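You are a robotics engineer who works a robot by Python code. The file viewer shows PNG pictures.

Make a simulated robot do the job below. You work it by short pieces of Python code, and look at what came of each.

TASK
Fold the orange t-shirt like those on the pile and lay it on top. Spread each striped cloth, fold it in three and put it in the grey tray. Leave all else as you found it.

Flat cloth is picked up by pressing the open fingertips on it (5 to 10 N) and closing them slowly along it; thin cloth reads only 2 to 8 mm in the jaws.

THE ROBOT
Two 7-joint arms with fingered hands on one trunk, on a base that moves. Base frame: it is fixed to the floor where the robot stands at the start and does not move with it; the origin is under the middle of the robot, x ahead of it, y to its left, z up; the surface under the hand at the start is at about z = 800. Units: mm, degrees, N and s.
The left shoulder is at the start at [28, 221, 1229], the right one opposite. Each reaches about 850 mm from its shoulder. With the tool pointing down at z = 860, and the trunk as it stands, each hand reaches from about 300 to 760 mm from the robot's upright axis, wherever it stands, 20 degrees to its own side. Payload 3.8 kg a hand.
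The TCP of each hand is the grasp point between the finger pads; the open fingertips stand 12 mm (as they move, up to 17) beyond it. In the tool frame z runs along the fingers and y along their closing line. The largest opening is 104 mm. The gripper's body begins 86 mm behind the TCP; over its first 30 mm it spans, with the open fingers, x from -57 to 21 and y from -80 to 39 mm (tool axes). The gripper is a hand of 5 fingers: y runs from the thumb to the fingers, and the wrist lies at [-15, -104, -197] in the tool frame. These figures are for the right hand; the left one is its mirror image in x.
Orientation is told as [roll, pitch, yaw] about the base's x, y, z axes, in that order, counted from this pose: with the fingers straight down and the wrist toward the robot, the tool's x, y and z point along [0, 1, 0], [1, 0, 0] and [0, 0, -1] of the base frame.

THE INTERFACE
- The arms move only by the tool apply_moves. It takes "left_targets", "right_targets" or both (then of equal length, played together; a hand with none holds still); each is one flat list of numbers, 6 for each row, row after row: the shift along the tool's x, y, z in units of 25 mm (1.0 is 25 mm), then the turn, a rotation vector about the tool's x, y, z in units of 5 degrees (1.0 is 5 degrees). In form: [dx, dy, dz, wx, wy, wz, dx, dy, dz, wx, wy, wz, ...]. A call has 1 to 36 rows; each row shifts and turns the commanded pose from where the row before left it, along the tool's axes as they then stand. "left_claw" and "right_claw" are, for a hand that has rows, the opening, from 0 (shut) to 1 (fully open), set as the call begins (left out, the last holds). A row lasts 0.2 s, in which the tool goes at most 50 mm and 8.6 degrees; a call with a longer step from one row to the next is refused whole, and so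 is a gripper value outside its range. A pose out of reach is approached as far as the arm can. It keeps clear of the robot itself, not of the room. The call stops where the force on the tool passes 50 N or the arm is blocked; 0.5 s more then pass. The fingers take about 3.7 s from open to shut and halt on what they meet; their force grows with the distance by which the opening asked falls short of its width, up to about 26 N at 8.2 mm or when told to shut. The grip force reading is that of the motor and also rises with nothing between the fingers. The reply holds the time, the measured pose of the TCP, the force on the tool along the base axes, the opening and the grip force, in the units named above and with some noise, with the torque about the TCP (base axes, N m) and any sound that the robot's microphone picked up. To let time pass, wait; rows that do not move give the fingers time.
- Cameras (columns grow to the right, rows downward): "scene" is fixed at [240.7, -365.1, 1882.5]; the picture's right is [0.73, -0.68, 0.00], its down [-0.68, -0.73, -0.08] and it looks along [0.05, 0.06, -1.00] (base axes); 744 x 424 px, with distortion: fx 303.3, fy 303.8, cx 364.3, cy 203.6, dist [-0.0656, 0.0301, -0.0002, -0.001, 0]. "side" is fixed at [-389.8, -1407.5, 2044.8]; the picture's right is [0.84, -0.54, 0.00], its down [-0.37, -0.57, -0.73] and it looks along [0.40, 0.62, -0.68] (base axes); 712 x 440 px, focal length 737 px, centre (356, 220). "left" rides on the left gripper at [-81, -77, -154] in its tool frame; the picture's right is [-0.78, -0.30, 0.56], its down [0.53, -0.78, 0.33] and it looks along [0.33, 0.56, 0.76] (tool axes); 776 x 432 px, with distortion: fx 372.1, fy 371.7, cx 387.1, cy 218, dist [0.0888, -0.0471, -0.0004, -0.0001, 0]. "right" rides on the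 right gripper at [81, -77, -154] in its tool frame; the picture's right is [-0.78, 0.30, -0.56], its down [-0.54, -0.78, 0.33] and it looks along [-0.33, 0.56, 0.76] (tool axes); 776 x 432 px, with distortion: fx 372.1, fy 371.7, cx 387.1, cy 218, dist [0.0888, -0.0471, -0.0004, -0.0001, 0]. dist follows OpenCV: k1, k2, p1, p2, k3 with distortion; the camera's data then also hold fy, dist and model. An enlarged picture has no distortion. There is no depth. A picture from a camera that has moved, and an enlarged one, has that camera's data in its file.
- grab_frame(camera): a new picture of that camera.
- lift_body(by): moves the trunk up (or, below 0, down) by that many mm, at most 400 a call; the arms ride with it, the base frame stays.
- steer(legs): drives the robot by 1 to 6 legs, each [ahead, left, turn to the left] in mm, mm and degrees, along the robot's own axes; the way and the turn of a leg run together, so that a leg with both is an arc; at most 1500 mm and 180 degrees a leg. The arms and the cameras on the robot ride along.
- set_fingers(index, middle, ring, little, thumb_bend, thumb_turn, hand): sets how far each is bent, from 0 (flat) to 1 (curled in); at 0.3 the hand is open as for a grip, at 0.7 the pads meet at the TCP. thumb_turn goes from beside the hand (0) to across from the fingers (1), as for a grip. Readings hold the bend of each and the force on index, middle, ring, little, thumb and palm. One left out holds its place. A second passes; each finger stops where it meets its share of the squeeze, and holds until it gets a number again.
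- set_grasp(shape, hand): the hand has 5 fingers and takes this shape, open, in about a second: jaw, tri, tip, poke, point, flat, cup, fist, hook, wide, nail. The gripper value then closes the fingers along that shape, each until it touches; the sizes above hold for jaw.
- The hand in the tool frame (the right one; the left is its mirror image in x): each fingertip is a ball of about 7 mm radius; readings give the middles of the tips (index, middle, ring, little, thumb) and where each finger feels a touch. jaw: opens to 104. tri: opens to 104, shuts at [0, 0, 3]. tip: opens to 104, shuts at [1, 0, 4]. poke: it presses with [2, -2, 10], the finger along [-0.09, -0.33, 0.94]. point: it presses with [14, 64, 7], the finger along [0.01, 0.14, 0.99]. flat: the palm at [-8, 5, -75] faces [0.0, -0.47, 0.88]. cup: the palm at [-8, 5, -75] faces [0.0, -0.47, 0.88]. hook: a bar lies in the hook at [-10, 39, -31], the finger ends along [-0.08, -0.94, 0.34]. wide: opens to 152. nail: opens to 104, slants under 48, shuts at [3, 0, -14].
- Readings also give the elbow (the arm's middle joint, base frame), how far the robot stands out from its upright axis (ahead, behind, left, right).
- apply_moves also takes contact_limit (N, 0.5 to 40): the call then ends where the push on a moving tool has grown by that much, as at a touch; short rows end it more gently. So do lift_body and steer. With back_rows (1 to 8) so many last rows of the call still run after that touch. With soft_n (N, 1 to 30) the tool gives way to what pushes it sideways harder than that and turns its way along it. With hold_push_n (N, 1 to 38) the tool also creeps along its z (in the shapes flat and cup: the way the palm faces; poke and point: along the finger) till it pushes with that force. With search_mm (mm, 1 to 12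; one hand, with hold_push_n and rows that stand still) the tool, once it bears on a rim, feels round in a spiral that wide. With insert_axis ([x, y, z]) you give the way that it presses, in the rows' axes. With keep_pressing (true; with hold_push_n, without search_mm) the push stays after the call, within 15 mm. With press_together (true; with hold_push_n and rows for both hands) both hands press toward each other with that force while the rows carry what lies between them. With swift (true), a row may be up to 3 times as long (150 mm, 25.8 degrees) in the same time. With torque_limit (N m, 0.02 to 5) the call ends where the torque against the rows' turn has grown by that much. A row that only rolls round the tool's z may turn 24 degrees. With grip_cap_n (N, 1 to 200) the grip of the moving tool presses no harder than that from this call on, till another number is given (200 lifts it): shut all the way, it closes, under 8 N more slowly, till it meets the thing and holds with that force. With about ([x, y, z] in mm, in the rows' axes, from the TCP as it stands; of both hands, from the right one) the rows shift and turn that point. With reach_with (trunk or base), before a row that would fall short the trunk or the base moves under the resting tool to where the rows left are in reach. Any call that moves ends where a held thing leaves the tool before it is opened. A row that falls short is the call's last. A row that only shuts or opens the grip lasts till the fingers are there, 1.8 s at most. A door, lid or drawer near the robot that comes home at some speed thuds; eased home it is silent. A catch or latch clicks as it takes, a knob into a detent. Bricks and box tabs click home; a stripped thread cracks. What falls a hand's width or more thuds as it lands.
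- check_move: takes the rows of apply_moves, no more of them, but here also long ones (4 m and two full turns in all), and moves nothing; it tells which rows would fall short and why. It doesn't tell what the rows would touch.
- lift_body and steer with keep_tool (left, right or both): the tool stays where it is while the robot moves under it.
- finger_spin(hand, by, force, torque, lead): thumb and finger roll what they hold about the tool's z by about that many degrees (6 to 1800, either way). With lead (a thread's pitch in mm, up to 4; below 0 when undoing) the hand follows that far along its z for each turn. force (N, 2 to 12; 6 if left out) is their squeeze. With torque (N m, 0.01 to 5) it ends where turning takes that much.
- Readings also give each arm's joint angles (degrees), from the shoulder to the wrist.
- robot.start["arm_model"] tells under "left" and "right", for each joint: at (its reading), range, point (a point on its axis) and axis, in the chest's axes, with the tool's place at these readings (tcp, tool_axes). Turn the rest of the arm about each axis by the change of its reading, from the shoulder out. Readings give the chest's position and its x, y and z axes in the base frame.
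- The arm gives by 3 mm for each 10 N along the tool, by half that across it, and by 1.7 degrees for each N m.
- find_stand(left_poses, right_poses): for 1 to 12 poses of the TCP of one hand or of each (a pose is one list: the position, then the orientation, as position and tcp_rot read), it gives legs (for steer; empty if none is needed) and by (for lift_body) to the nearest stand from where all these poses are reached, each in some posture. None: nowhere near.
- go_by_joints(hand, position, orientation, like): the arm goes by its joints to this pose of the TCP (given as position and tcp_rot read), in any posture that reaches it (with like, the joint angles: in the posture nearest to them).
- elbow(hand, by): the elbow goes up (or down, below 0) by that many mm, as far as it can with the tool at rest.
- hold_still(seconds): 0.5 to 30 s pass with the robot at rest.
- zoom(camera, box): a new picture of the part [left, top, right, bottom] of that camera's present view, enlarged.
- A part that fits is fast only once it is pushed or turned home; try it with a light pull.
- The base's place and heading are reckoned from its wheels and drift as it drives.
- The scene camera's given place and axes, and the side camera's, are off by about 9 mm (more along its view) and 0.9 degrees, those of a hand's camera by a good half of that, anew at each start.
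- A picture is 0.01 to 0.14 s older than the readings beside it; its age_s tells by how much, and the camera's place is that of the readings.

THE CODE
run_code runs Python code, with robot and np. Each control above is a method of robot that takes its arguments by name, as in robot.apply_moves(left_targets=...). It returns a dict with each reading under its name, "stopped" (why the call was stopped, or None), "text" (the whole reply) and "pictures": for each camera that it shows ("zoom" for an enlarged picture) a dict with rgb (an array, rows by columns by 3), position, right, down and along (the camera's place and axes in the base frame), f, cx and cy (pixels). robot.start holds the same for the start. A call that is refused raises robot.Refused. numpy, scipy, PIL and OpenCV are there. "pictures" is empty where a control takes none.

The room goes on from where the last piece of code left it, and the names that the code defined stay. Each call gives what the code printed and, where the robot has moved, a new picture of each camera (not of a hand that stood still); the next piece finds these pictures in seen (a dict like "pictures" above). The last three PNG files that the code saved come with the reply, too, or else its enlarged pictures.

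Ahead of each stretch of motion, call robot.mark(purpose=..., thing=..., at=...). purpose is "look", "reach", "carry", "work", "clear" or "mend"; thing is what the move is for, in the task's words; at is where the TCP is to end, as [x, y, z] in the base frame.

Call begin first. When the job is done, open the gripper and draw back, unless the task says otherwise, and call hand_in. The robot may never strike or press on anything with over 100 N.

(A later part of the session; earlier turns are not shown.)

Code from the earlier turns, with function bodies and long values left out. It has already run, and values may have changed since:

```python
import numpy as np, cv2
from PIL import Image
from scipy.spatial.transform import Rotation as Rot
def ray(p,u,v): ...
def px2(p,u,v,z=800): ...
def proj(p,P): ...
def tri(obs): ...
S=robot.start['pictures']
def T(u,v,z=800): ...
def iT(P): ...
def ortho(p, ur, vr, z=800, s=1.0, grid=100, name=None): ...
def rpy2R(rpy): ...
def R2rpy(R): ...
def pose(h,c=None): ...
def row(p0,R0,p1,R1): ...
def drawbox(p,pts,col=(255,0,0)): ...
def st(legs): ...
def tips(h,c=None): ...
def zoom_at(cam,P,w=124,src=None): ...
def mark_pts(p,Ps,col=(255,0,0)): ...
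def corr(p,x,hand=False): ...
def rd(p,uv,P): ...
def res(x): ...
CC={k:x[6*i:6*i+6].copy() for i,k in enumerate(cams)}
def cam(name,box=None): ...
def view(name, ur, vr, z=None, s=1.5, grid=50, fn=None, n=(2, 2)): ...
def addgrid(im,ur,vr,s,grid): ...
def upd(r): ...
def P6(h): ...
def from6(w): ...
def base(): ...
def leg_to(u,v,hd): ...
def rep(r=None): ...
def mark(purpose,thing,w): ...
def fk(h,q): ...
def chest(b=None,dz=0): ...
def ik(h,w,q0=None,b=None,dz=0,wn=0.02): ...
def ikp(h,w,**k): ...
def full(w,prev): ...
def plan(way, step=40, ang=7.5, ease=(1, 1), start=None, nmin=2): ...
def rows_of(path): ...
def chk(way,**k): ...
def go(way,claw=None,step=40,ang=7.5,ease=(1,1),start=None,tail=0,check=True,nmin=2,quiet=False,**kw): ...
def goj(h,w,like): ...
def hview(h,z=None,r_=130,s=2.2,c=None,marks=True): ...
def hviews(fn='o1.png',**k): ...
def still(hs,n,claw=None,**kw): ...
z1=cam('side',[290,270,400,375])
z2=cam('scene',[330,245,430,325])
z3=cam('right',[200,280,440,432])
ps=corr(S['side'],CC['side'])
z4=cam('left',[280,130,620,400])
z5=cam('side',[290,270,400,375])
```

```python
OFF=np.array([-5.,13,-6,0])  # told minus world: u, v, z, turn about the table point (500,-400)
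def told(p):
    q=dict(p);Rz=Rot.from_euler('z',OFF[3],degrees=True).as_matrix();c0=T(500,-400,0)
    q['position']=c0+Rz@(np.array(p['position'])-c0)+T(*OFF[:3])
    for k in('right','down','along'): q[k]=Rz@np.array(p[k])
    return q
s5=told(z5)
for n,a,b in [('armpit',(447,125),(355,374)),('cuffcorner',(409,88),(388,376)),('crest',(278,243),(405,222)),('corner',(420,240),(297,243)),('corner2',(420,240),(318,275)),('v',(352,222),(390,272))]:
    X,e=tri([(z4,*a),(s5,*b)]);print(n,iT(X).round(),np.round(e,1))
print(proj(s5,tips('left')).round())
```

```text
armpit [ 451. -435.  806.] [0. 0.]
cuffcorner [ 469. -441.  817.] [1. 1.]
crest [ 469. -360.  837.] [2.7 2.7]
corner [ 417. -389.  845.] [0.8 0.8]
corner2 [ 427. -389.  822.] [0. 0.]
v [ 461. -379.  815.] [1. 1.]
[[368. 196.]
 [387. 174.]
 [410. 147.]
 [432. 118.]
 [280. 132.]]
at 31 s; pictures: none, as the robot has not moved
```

```python
r=go({'left':[(425,-380,855,0,0,-55),(425,-382,825,0,0,-58)]},claw={'left':0.5},step=25)
r=still(('left',),2,claw={'left':0});rep(r)
z4=cam('left',[280,130,620,400]);Image.fromarray(z4['rgb']).save('o2.png')
z5=cam('side',[290,270,400,375]);Image.fromarray(z5['rgb']).save('o3.png')
```

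```text
rows 7 ['every row is in reach']
stopped: None | t 33.1 []
left [424.5, -382.0, 824.4, -0.2, 0.3, -57.9] F [0.2, 0.1, -0.1] w 51.5 g 0.0 ff [0.0, 0.0, 0.1, 0.0, 0.1, 0.0] q [38, 33, -29, 70, 70, -67, -52] el [57.0, -239.0, 1035.0]
right [469.7, -825.0, 900.0, -0.1, 10.0, 0.1] F [0.0, 0.3, -0.1] w 46.2 g 0.0 ff [0.0, 0.0, 0.0, 0.0, 0.0, 0.0] q [44, 20, -23, 76, 24, -82, 16] el [90.0, -916.0, 1034.0]
base [-138.5, -602.8, -0.3] chest [-149.0, -604.0, 1231.0] tilt 3.6
stopped: None | t 36.0 []
left [424.6, -381.8, 824.5, -0.2, 0.3, -57.8] F [0.1, 0.1, -0.1] w 0.0 g 26.3 ff [0.0, 0.0, 0.0, 0.0, 0.1, 0.0] q [38, 33, -29, 70, 70, -67, -51] el [57.0, -239.0, 1035.0]
right [469.7, -825.0, 900.0, -0.1, 10.0, 0.1] F [0.0, 0.1, -0.4] w 46.2 g 0.0 ff [0.1, 0.0, 0.0, 0.1, 0.0, 0.1] q [44, 20, -23, 76, 24, -82, 16] el [90.0, -916.0, 1034.0]
base [-138.5, -602.8, -0.3] chest [-149.0, -605.0, 1231.0] tilt 3.6
at 36 s; pictures: scene, left, side, o2.png, o3.png
```

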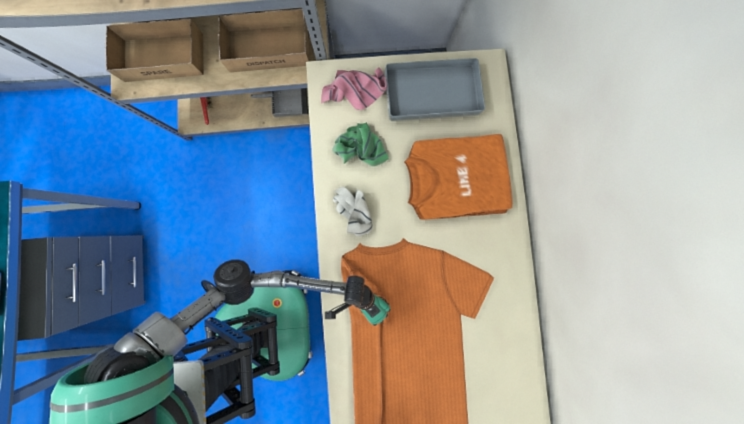

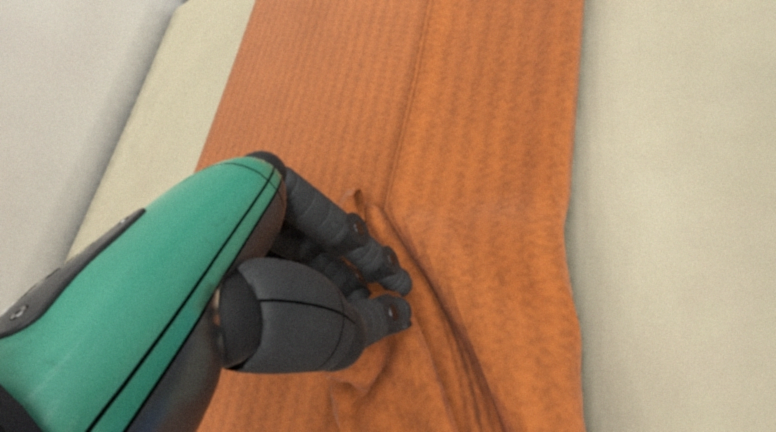

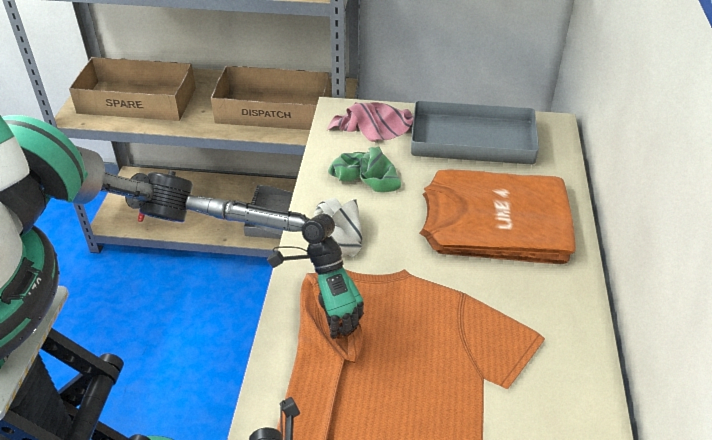

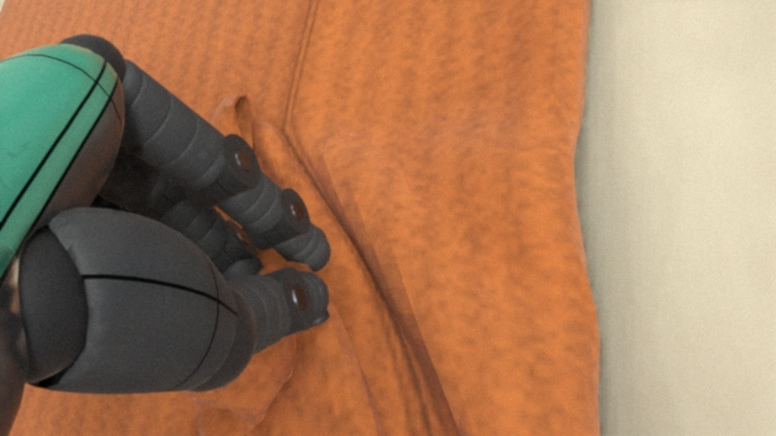

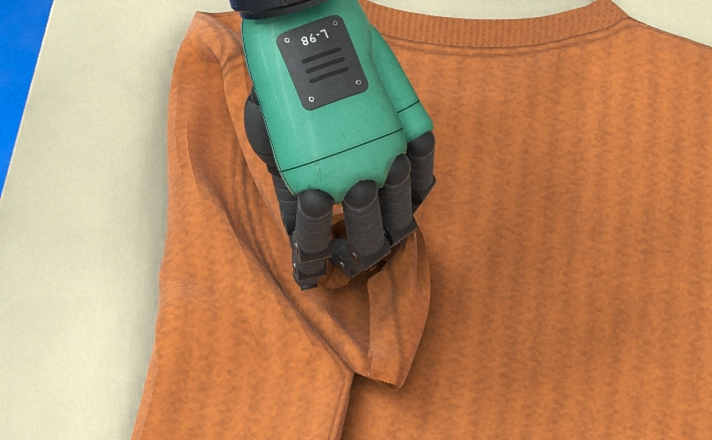

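```python
mark('mend','orange t-shirt',(548,-322,832))
r=go({'left':[(450,-365,865,0,0,-50),(520,-332,852,0,0,-25)]},step=25)
z5=cam('side',[290,260,410,375]);Image.fromarray(z5['rgb']).save('o3.png')
```

```text
rows 8 ['every row is in reach']
stopped: None | t 38.1 []
left [520.2, -332.4, 852.0, 0.1, -0.3, -25.4] F [-0.4, -0.1, -0.7] w 0.0 g 26.6 ff [0.1, 0.1, 0.1, 0.1, 0.0, 0.0] q [50, 27, -29, 54, 53, -57, -25] el [103.0, -265.0, 1063.0]
right [469.7, -825.1, 899.9, -0.1, 10.0, 0.1] F [0.0, 0.1, 0.0] w 46.2 g 0.2 ff [0.0, 0.1, 0.1, 0.0, 0.1, 0.0] q [44, 20, -23, 76, 24, -82, 16] el [90.0, -916.0, 1034.0]
base [-138.5, -602.8, -0.3] chest [-149.0, -605.0, 1231.0] tilt 3.6
at 38 s; pictures: scene, left, side, o3.png
```

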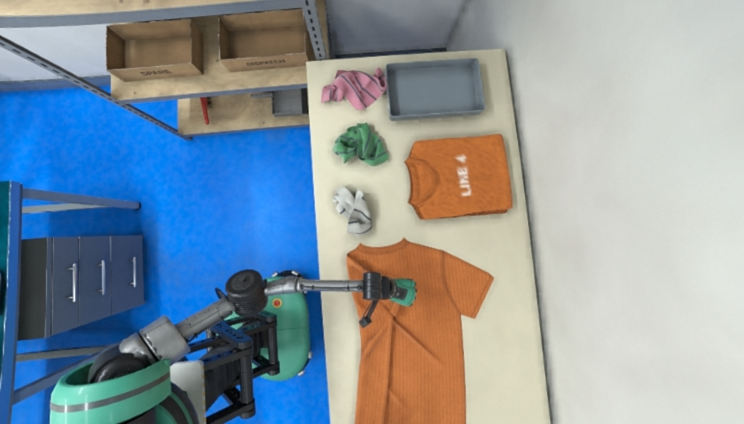

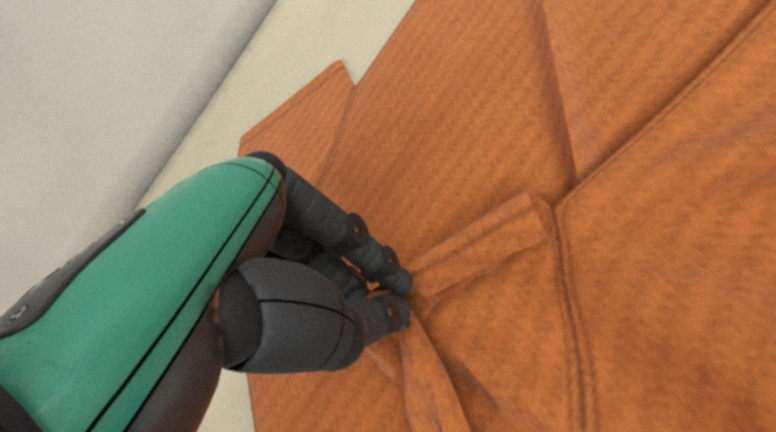

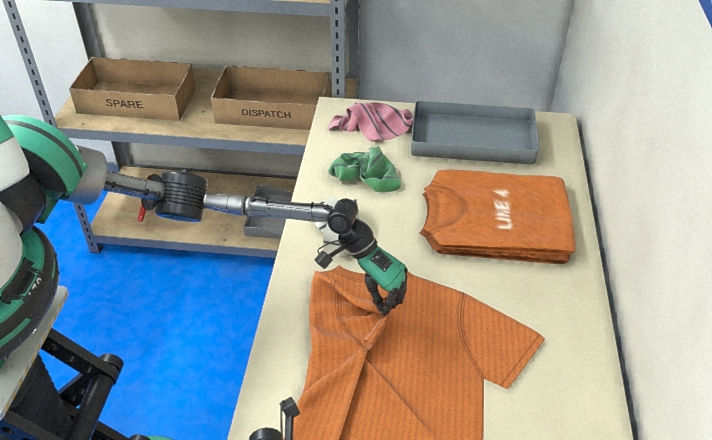

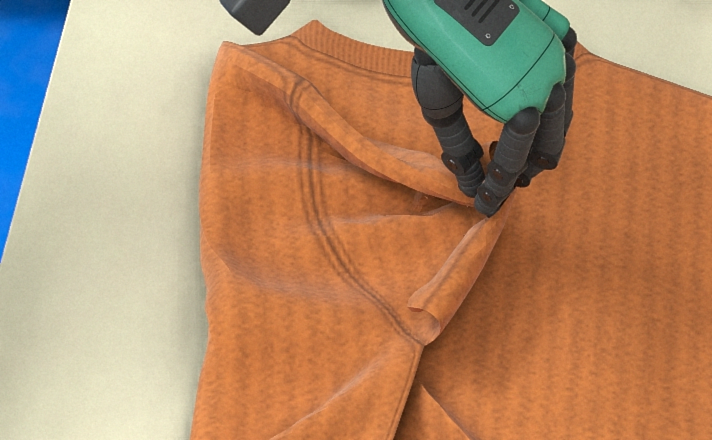

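```python
_=view('scene',(250,900),(-900,-100),z=808,s=1.3,fn='o1.png')
a=ortho(cam('right'),(250,900),(-900,-500),z=802,s=1.3,grid=50);Image.fromarray(a).save('o2.png')
Image.fromarray(cam('side',[250,250,520,440])['rgb']).save('o3.png')
```

```text
at 39 s; pictures: o1.png, o2.png, o3.png
```

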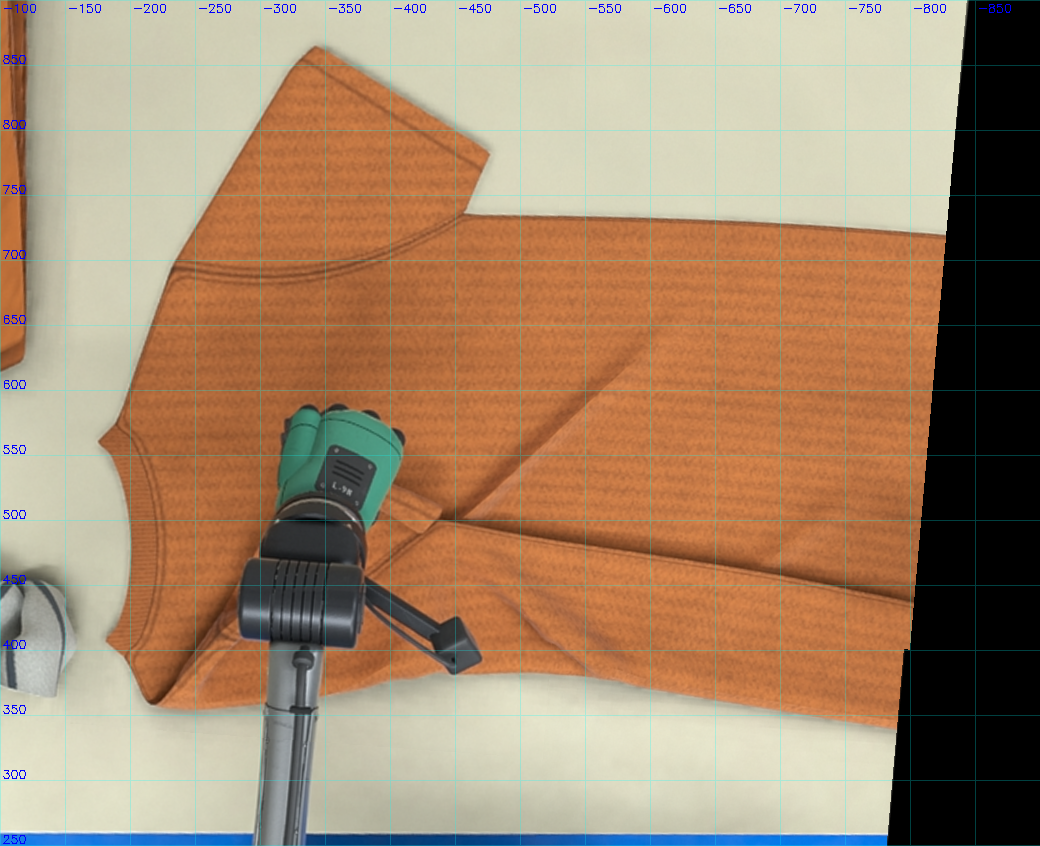

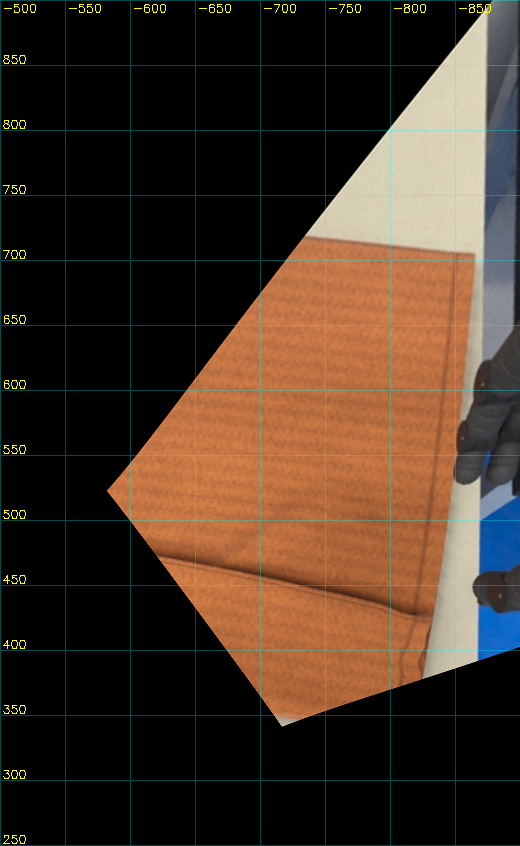

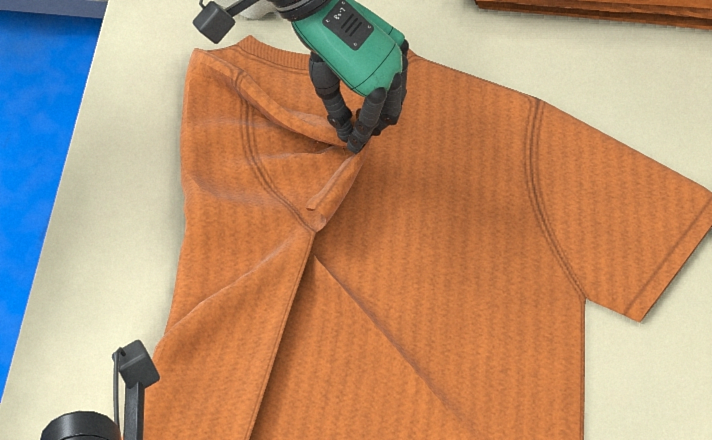

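```python
mark('mend','orange t-shirt',(505,-352,824))
r=go({'left':[(508,-350,824,0,0,-18)]},step=15)
_=view('scene',(250,900),(-900,-100),z=808,s=1.3,fn='o1.png')
Image.fromarray(cam('side',[250,250,520,440])['rgb']).save('o3.png')
```

```text
rows 5 ['every row is in reach']
stopped: None | t 40.1 []
left [507.8, -350.2, 824.0, 0.0, 0.0, -17.9] F [0.3, -0.1, 0.1] w 0.0 g 26.2 ff [0.0, 0.1, 0.1, 0.0, 0.0, 0.0] q [45, 26, -30, 60, 44, -54, -10] el [87.0, -268.0, 1043.0]
right [469.7, -825.1, 899.9, -0.1, 10.0, 0.1] F [0.0, -0.2, -0.4] w 46.2 g 0.1 ff [0.0, 0.1, 0.1, 0.1, 0.1, 0.0] q [44, 20, -23, 76, 24, -82, 16] el [90.0, -916.0, 1034.0]
base [-138.5, -602.8, -0.3] chest [-149.0, -605.0, 1231.0] tilt 3.7
at 40 s; pictures: scene, left, side, o1.png, o3.png
```

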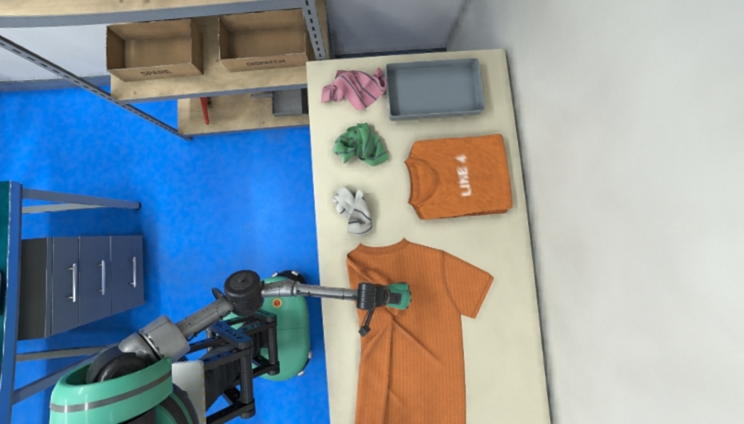

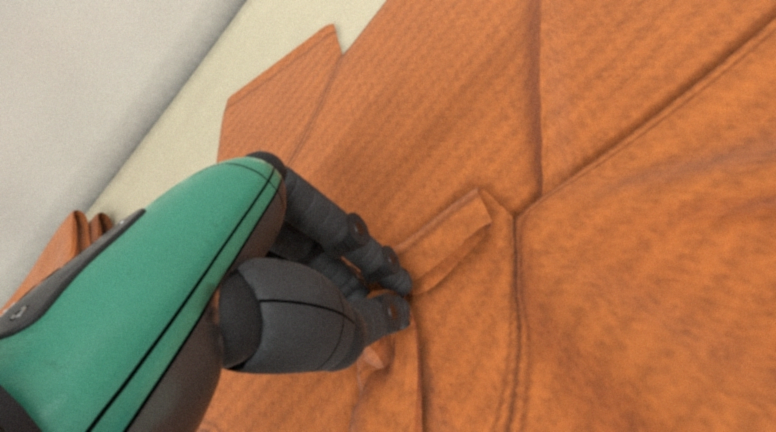

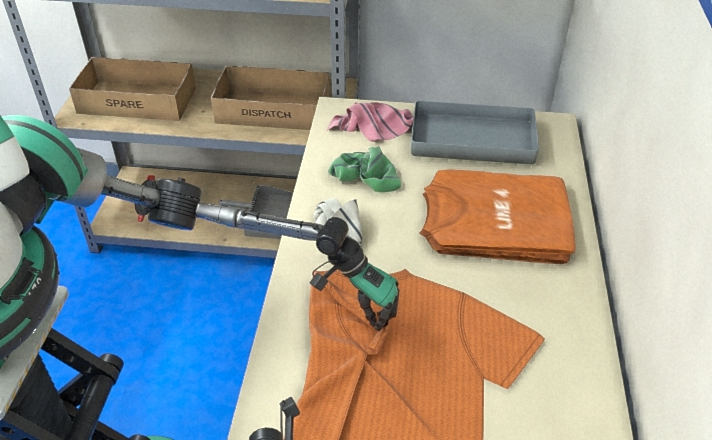

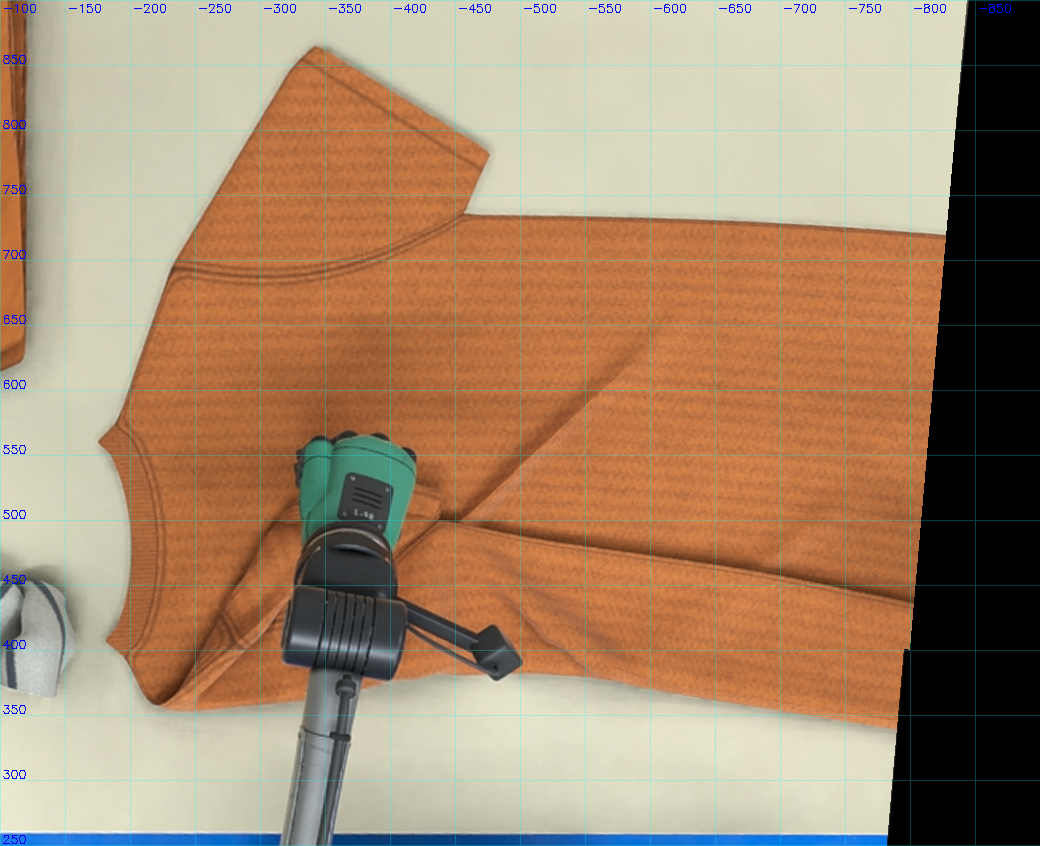

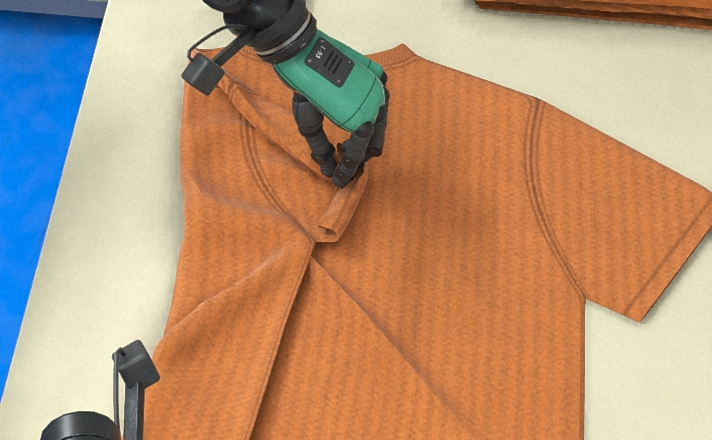

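```python
r=still(('left',),4,claw={'left':0.35})
mark('mend','orange t-shirt',(378,-225,840))
r=go({'left':[(520,-345,870,0,0,-15),(440,-270,880,0,0,-8),(380,-228,850,0,0,0)],'right':[(440,-818,890,0,6,0),(390,-802,870,0,2,0),(362,-795,840,0,0,0)]},claw={'left':0.2,'right':0.2},step=35)
_=view('scene',(250,900),(-900,-100),z=808,s=1.3,fn='o2.png')
hviews(z=803)
Image.fromarray(cam('side',[250,250,520,440])['rgb']).save('o3.png')
```

```text
rows 9 ['every row is in reach']
stopped: None | t 44.0 []
left [380.2, -227.5, 851.3, 0.2, 0.0, -0.1] F [0.0, 0.1, -0.2] w 20.5 g 0.0 ff [0.0, 0.0, 0.0, 0.0, 0.1, 0.0] q [14, 52, -14, 96, 43, -57, 17] el [-48.0, -157.0, 1053.0]
right [361.8, -795.0, 839.8, 0.1, 0.1, -0.1] F [-0.2, 0.1, 0.1] w 19.8 g 0.0 ff [0.1, 0.0, 0.0, 0.1, 0.0, 0.1] q [15, 28, -23, 108, 14, -73, 29] el [-33.0, -953.0, 976.0]
base [-138.4, -602.9, -0.3] chest [-149.0, -604.0, 1232.0] tilt 3.6
at 44 s; pictures: scene, right, left, side, o2.png, o1.png, o3.png
```

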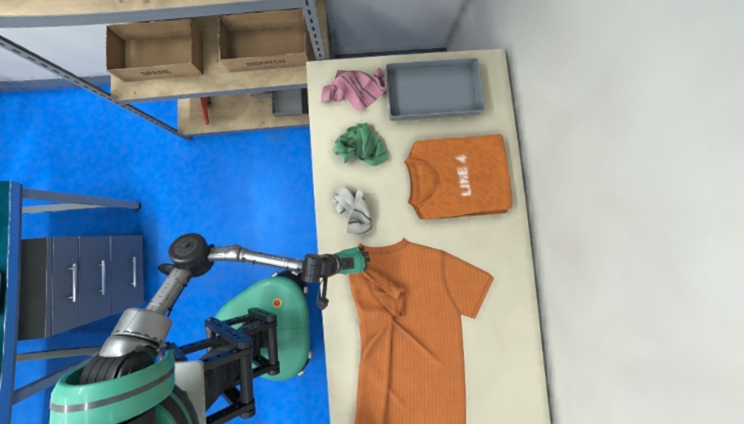

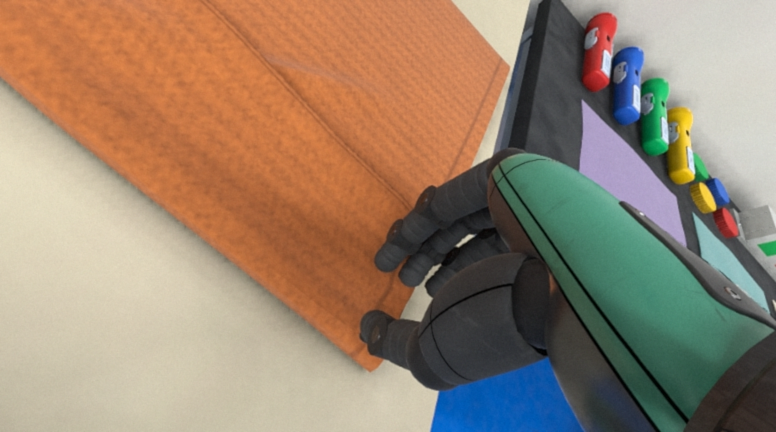

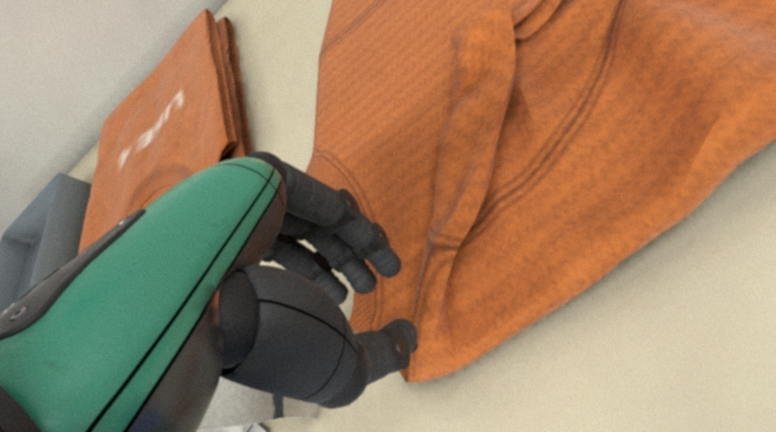

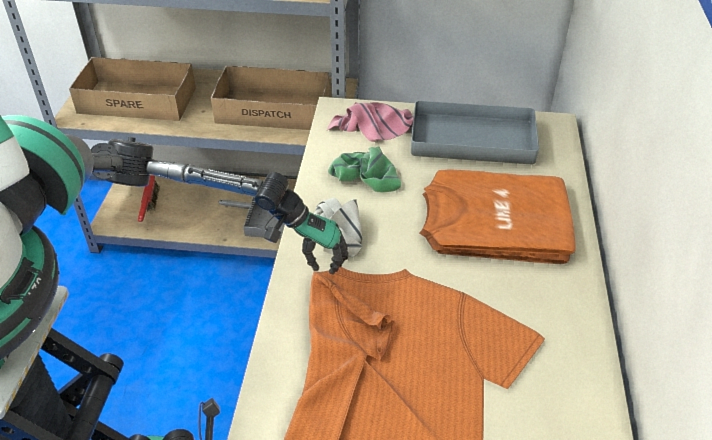

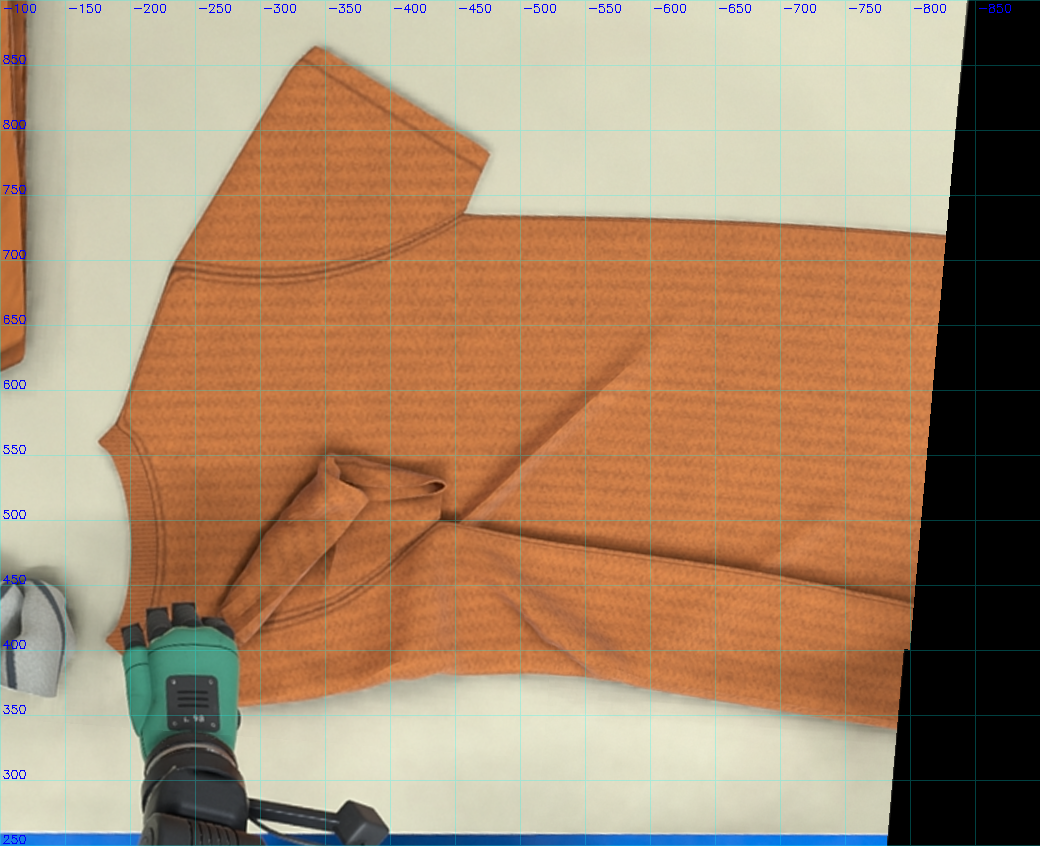

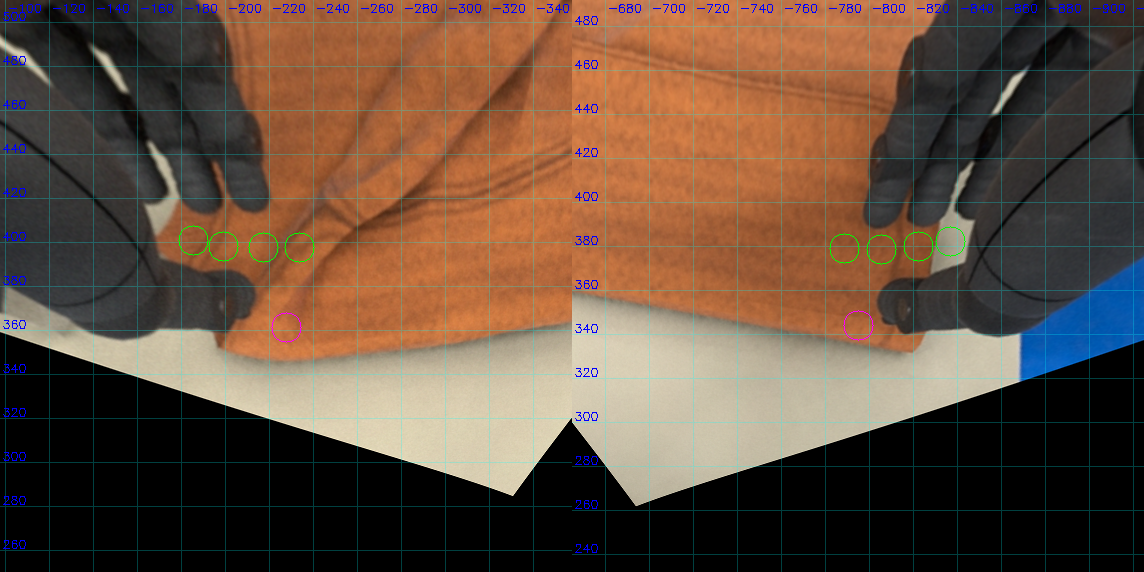

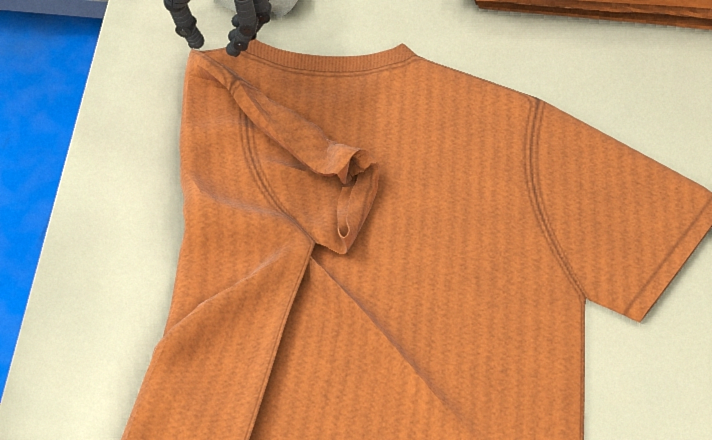

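```python
mark('mend','orange t-shirt',(370,-819,810))
r=go({'left':[(380,-222,813,0,0,0)],'right':[(362,-795,813,0,0,0)]},step=20)
r=still(('left','right'),6,hold_push_n=5);rep(r)
a,b=P6('left'),P6('right')
r=go({'left':[a+[-6,0,0,0,0,0]],'right':[b+[8,-24,0,0,0,4]]},step=7,hold_push_n=5,check=False)
_=view('scene',(250,900),(-900,-100),z=808,s=1.3,fn='o2.png')
a=ortho(cam('right'),(250,900),(-900,-500),z=801,s=1.3,grid=50);Image.fromarray(a).save('o1.png')
```

```text
rows 4 ['every row is in reach']
stopped: None | t 45.5 []
left [379.6, -222.7, 812.2, 0.2, 0.2, -0.2] F [0.3, -0.3, -0.1] w 20.5 g 0.0 ff [0.1, 0.0, 0.0, 0.0, 0.0, 0.0] q [13, 50, -16, 91, 42, -52, 14] el [-49.0, -165.0, 1042.0]
right [362.8, -795.2, 813.5, 0.0, 0.2, -0.1] F [-0.3, -0.1, 0.3] w 19.8 g 0.1 ff [0.0, 0.1, 0.1, 0.0, 0.0, 0.1] q [14, 27, -24, 104, 12, -68, 29] el [-37.0, -949.0, 973.0]
base [-138.5, -602.8, -0.3] chest [-149.0, -604.0, 1232.0] tilt 3.6
stopped: None | t 46.9 []
left [379.8, -222.3, 807.3, -0.3, 0.2, -0.2] F [-0.1, 0.2, 4.5] w 20.8 g 0.0 ff [0.0, 0.0, 0.1, 0.0, 0.0, 0.0] q [13, 49, -16, 90, 42, -51, 14] el [-49.0, -168.0, 1040.0]
right [362.8, -795.2, 810.0, -0.0, -0.2, -0.1] F [-0.6, -0.6, 5.8] w 21.4 g 0.0 ff [0.0, 0.1, 0.1, 0.0, 0.0, 0.0] q [14, 27, -24, 104, 12, -68, 30] el [-38.0, -949.0, 973.0]
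base [-138.5, -602.8, -0.3] chest [-151.0, -604.0, 1231.0] tilt 3.6
stopped: None | t 48.9 []
left [374.8, -222.6, 807.1, -0.3, 0.1, -0.2] F [1.1, -1.0, 4.7] w 21.1 g 0.0 ff [0.1, 0.1, 0.0, 0.0, 0.1, 0.0] q [12, 50, -16, 91, 42, -51, 14] el [-54.0, -165.0, 1041.0]
right [371.1, -818.1, 811.2, -0.1, -0.4, 3.9] F [1.1, 0.3, 5.1] w 18.8 g 0.0 ff [0.0, 0.1, 0.1, 0.0, 0.1, 0.1] q [14, 31, -22, 102, 18, -64, 23] el [-37.0, -965.0, 982.0]
base [-138.5, -602.8, -0.3] chest [-151.0, -604.0, 1231.0] tilt 3.6
at 49 s; pictures: scene, right, left, side, o2.png, o1.png
```

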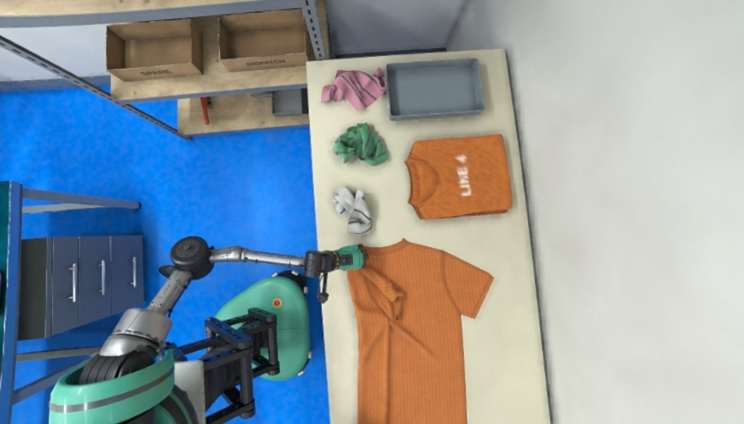

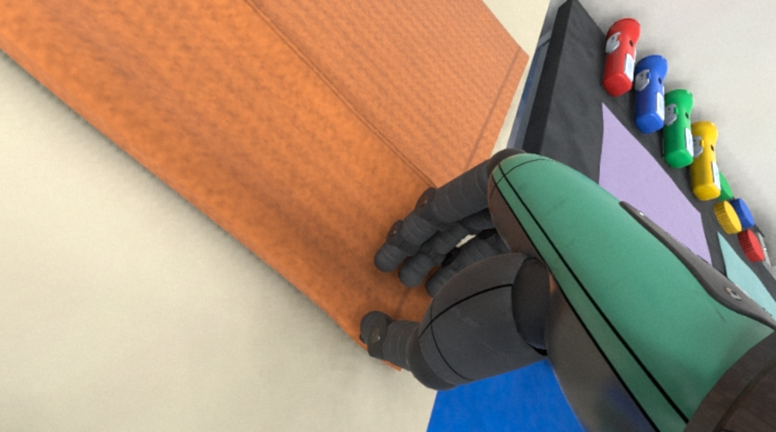

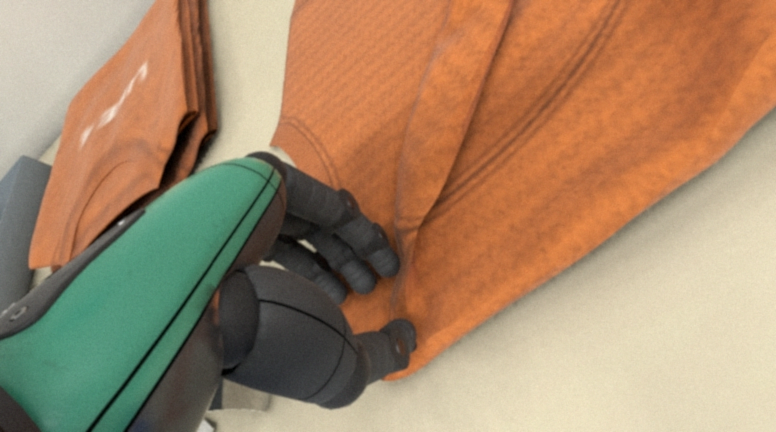

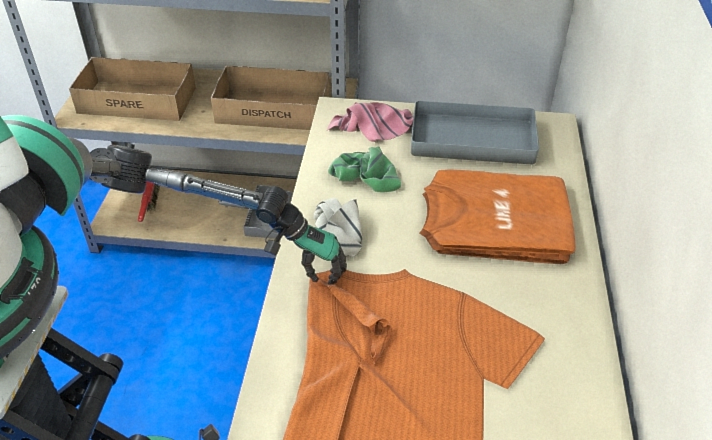

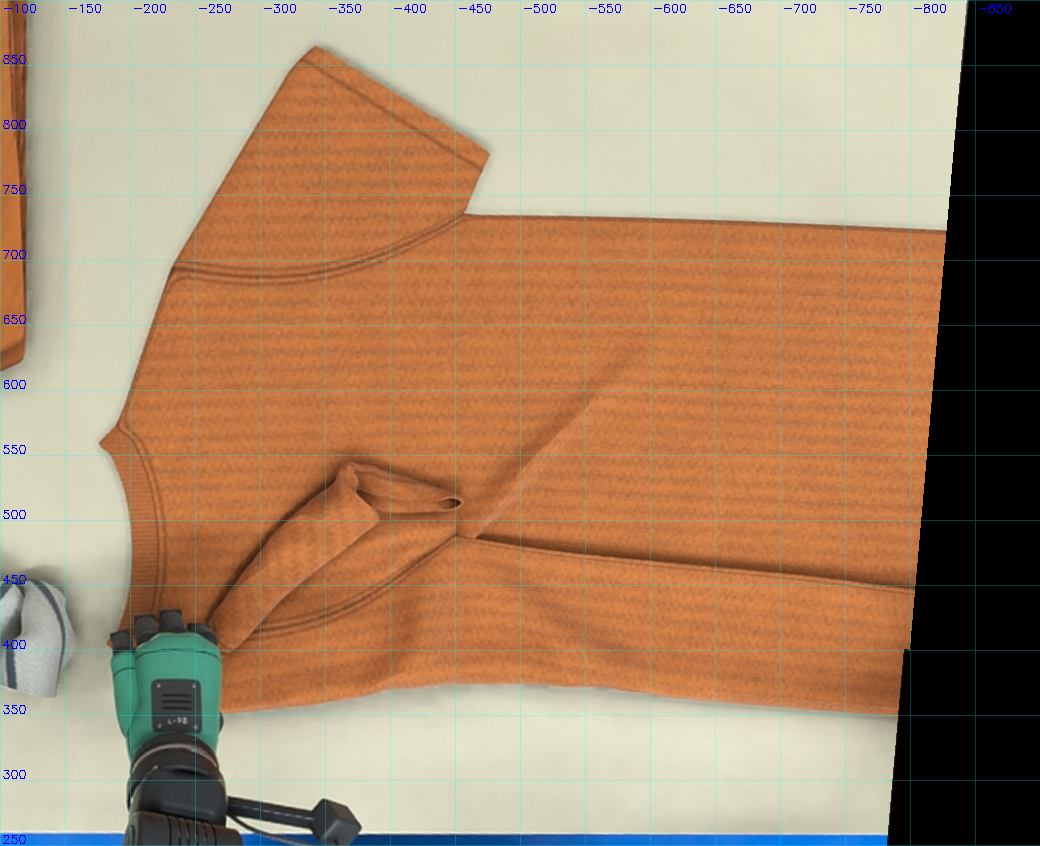

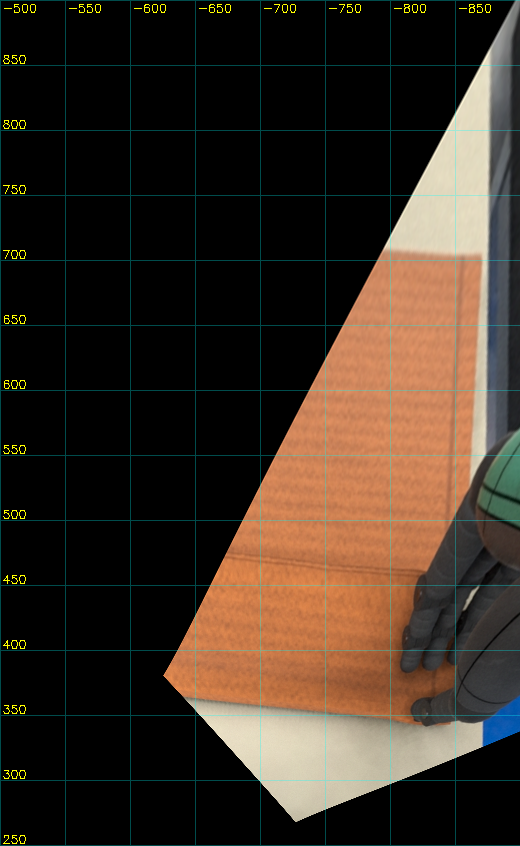

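```python
a,b=P6('left'),P6('right')
r=go({'left':[a+[-3,9,0,0,0,0]],'right':[b+[-5,-3,0,0,0,0]]},step=5,hold_push_n=5,check=False)
mark('reach','orange t-shirt',(824,-333,880))
r=go({'left':[(375,-218,850,0,0,0),(450,-330,920,0,0,4),(540,-400,930,0,0,8)],'right':[(370,-822,850,0,0,3),(420,-850,900,0,0,5),(485,-870,915,0,0,8)]},claw={'left':0.38,'right':0.38},step=40)
_=view('scene',(250,900),(-900,-100),z=808,s=1.3,fn='o2.png')
a=ortho(cam('right'),(250,900),(-950,-500),z=799,s=1.3,grid=50);Image.fromarray(a).save('o1.png')
```

```text
stopped: None | t 50.2 []
left [371.7, -214.9, 807.6, -0.4, 0.2, -0.2] F [0.0, -1.7, 6.1] w 19.8 g 0.0 ff [0.0, 0.1, 0.1, 0.0, 0.0, 0.0] q [11, 51, -15, 91, 44, -50, 13] el [-56.0, -162.0, 1044.0]
right [366.6, -821.6, 809.7, -0.1, -0.3, 3.9] F [1.2, 0.0, 3.4] w 23.1 g 7.7 ff [0.0, 0.1, 0.0, 0.1, 0.0, 0.0] q [13, 31, -22, 103, 19, -64, 23] el [-41.0, -968.0, 982.0]
base [-138.5, -602.8, -0.3] chest [-150.0, -605.0, 1231.0] tilt 3.6
rows 10 ['every row is in reach']
stopped: None | t 53.0 []
left [539.5, -399.2, 926.1, 0.2, -0.1, 8.0] F [0.2, 0.0, 0.0] w 39.9 g 0.0 ff [0.0, 0.1, 0.1, 0.1, 0.0, 0.0] q [54, 19, -33, 66, 20, -71, 29] el [123.0, -304.0, 1069.0]
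right [484.4, -869.4, 912.7, 0.2, 0.3, 7.8] F [-0.3, 0.2, -0.1] w 39.9 g 0.1 ff [0.0, 0.0, 0.1, 0.0, 0.0, 0.0] q [40, 28, -20, 80, 33, -71, 5] el [69.0, -955.0, 1036.0]
base [-138.5, -602.8, -0.3] chest [-150.0, -604.0, 1231.0] tilt 3.6
at 53 s; pictures: scene, right, left, side, o2.png, o1.png
```

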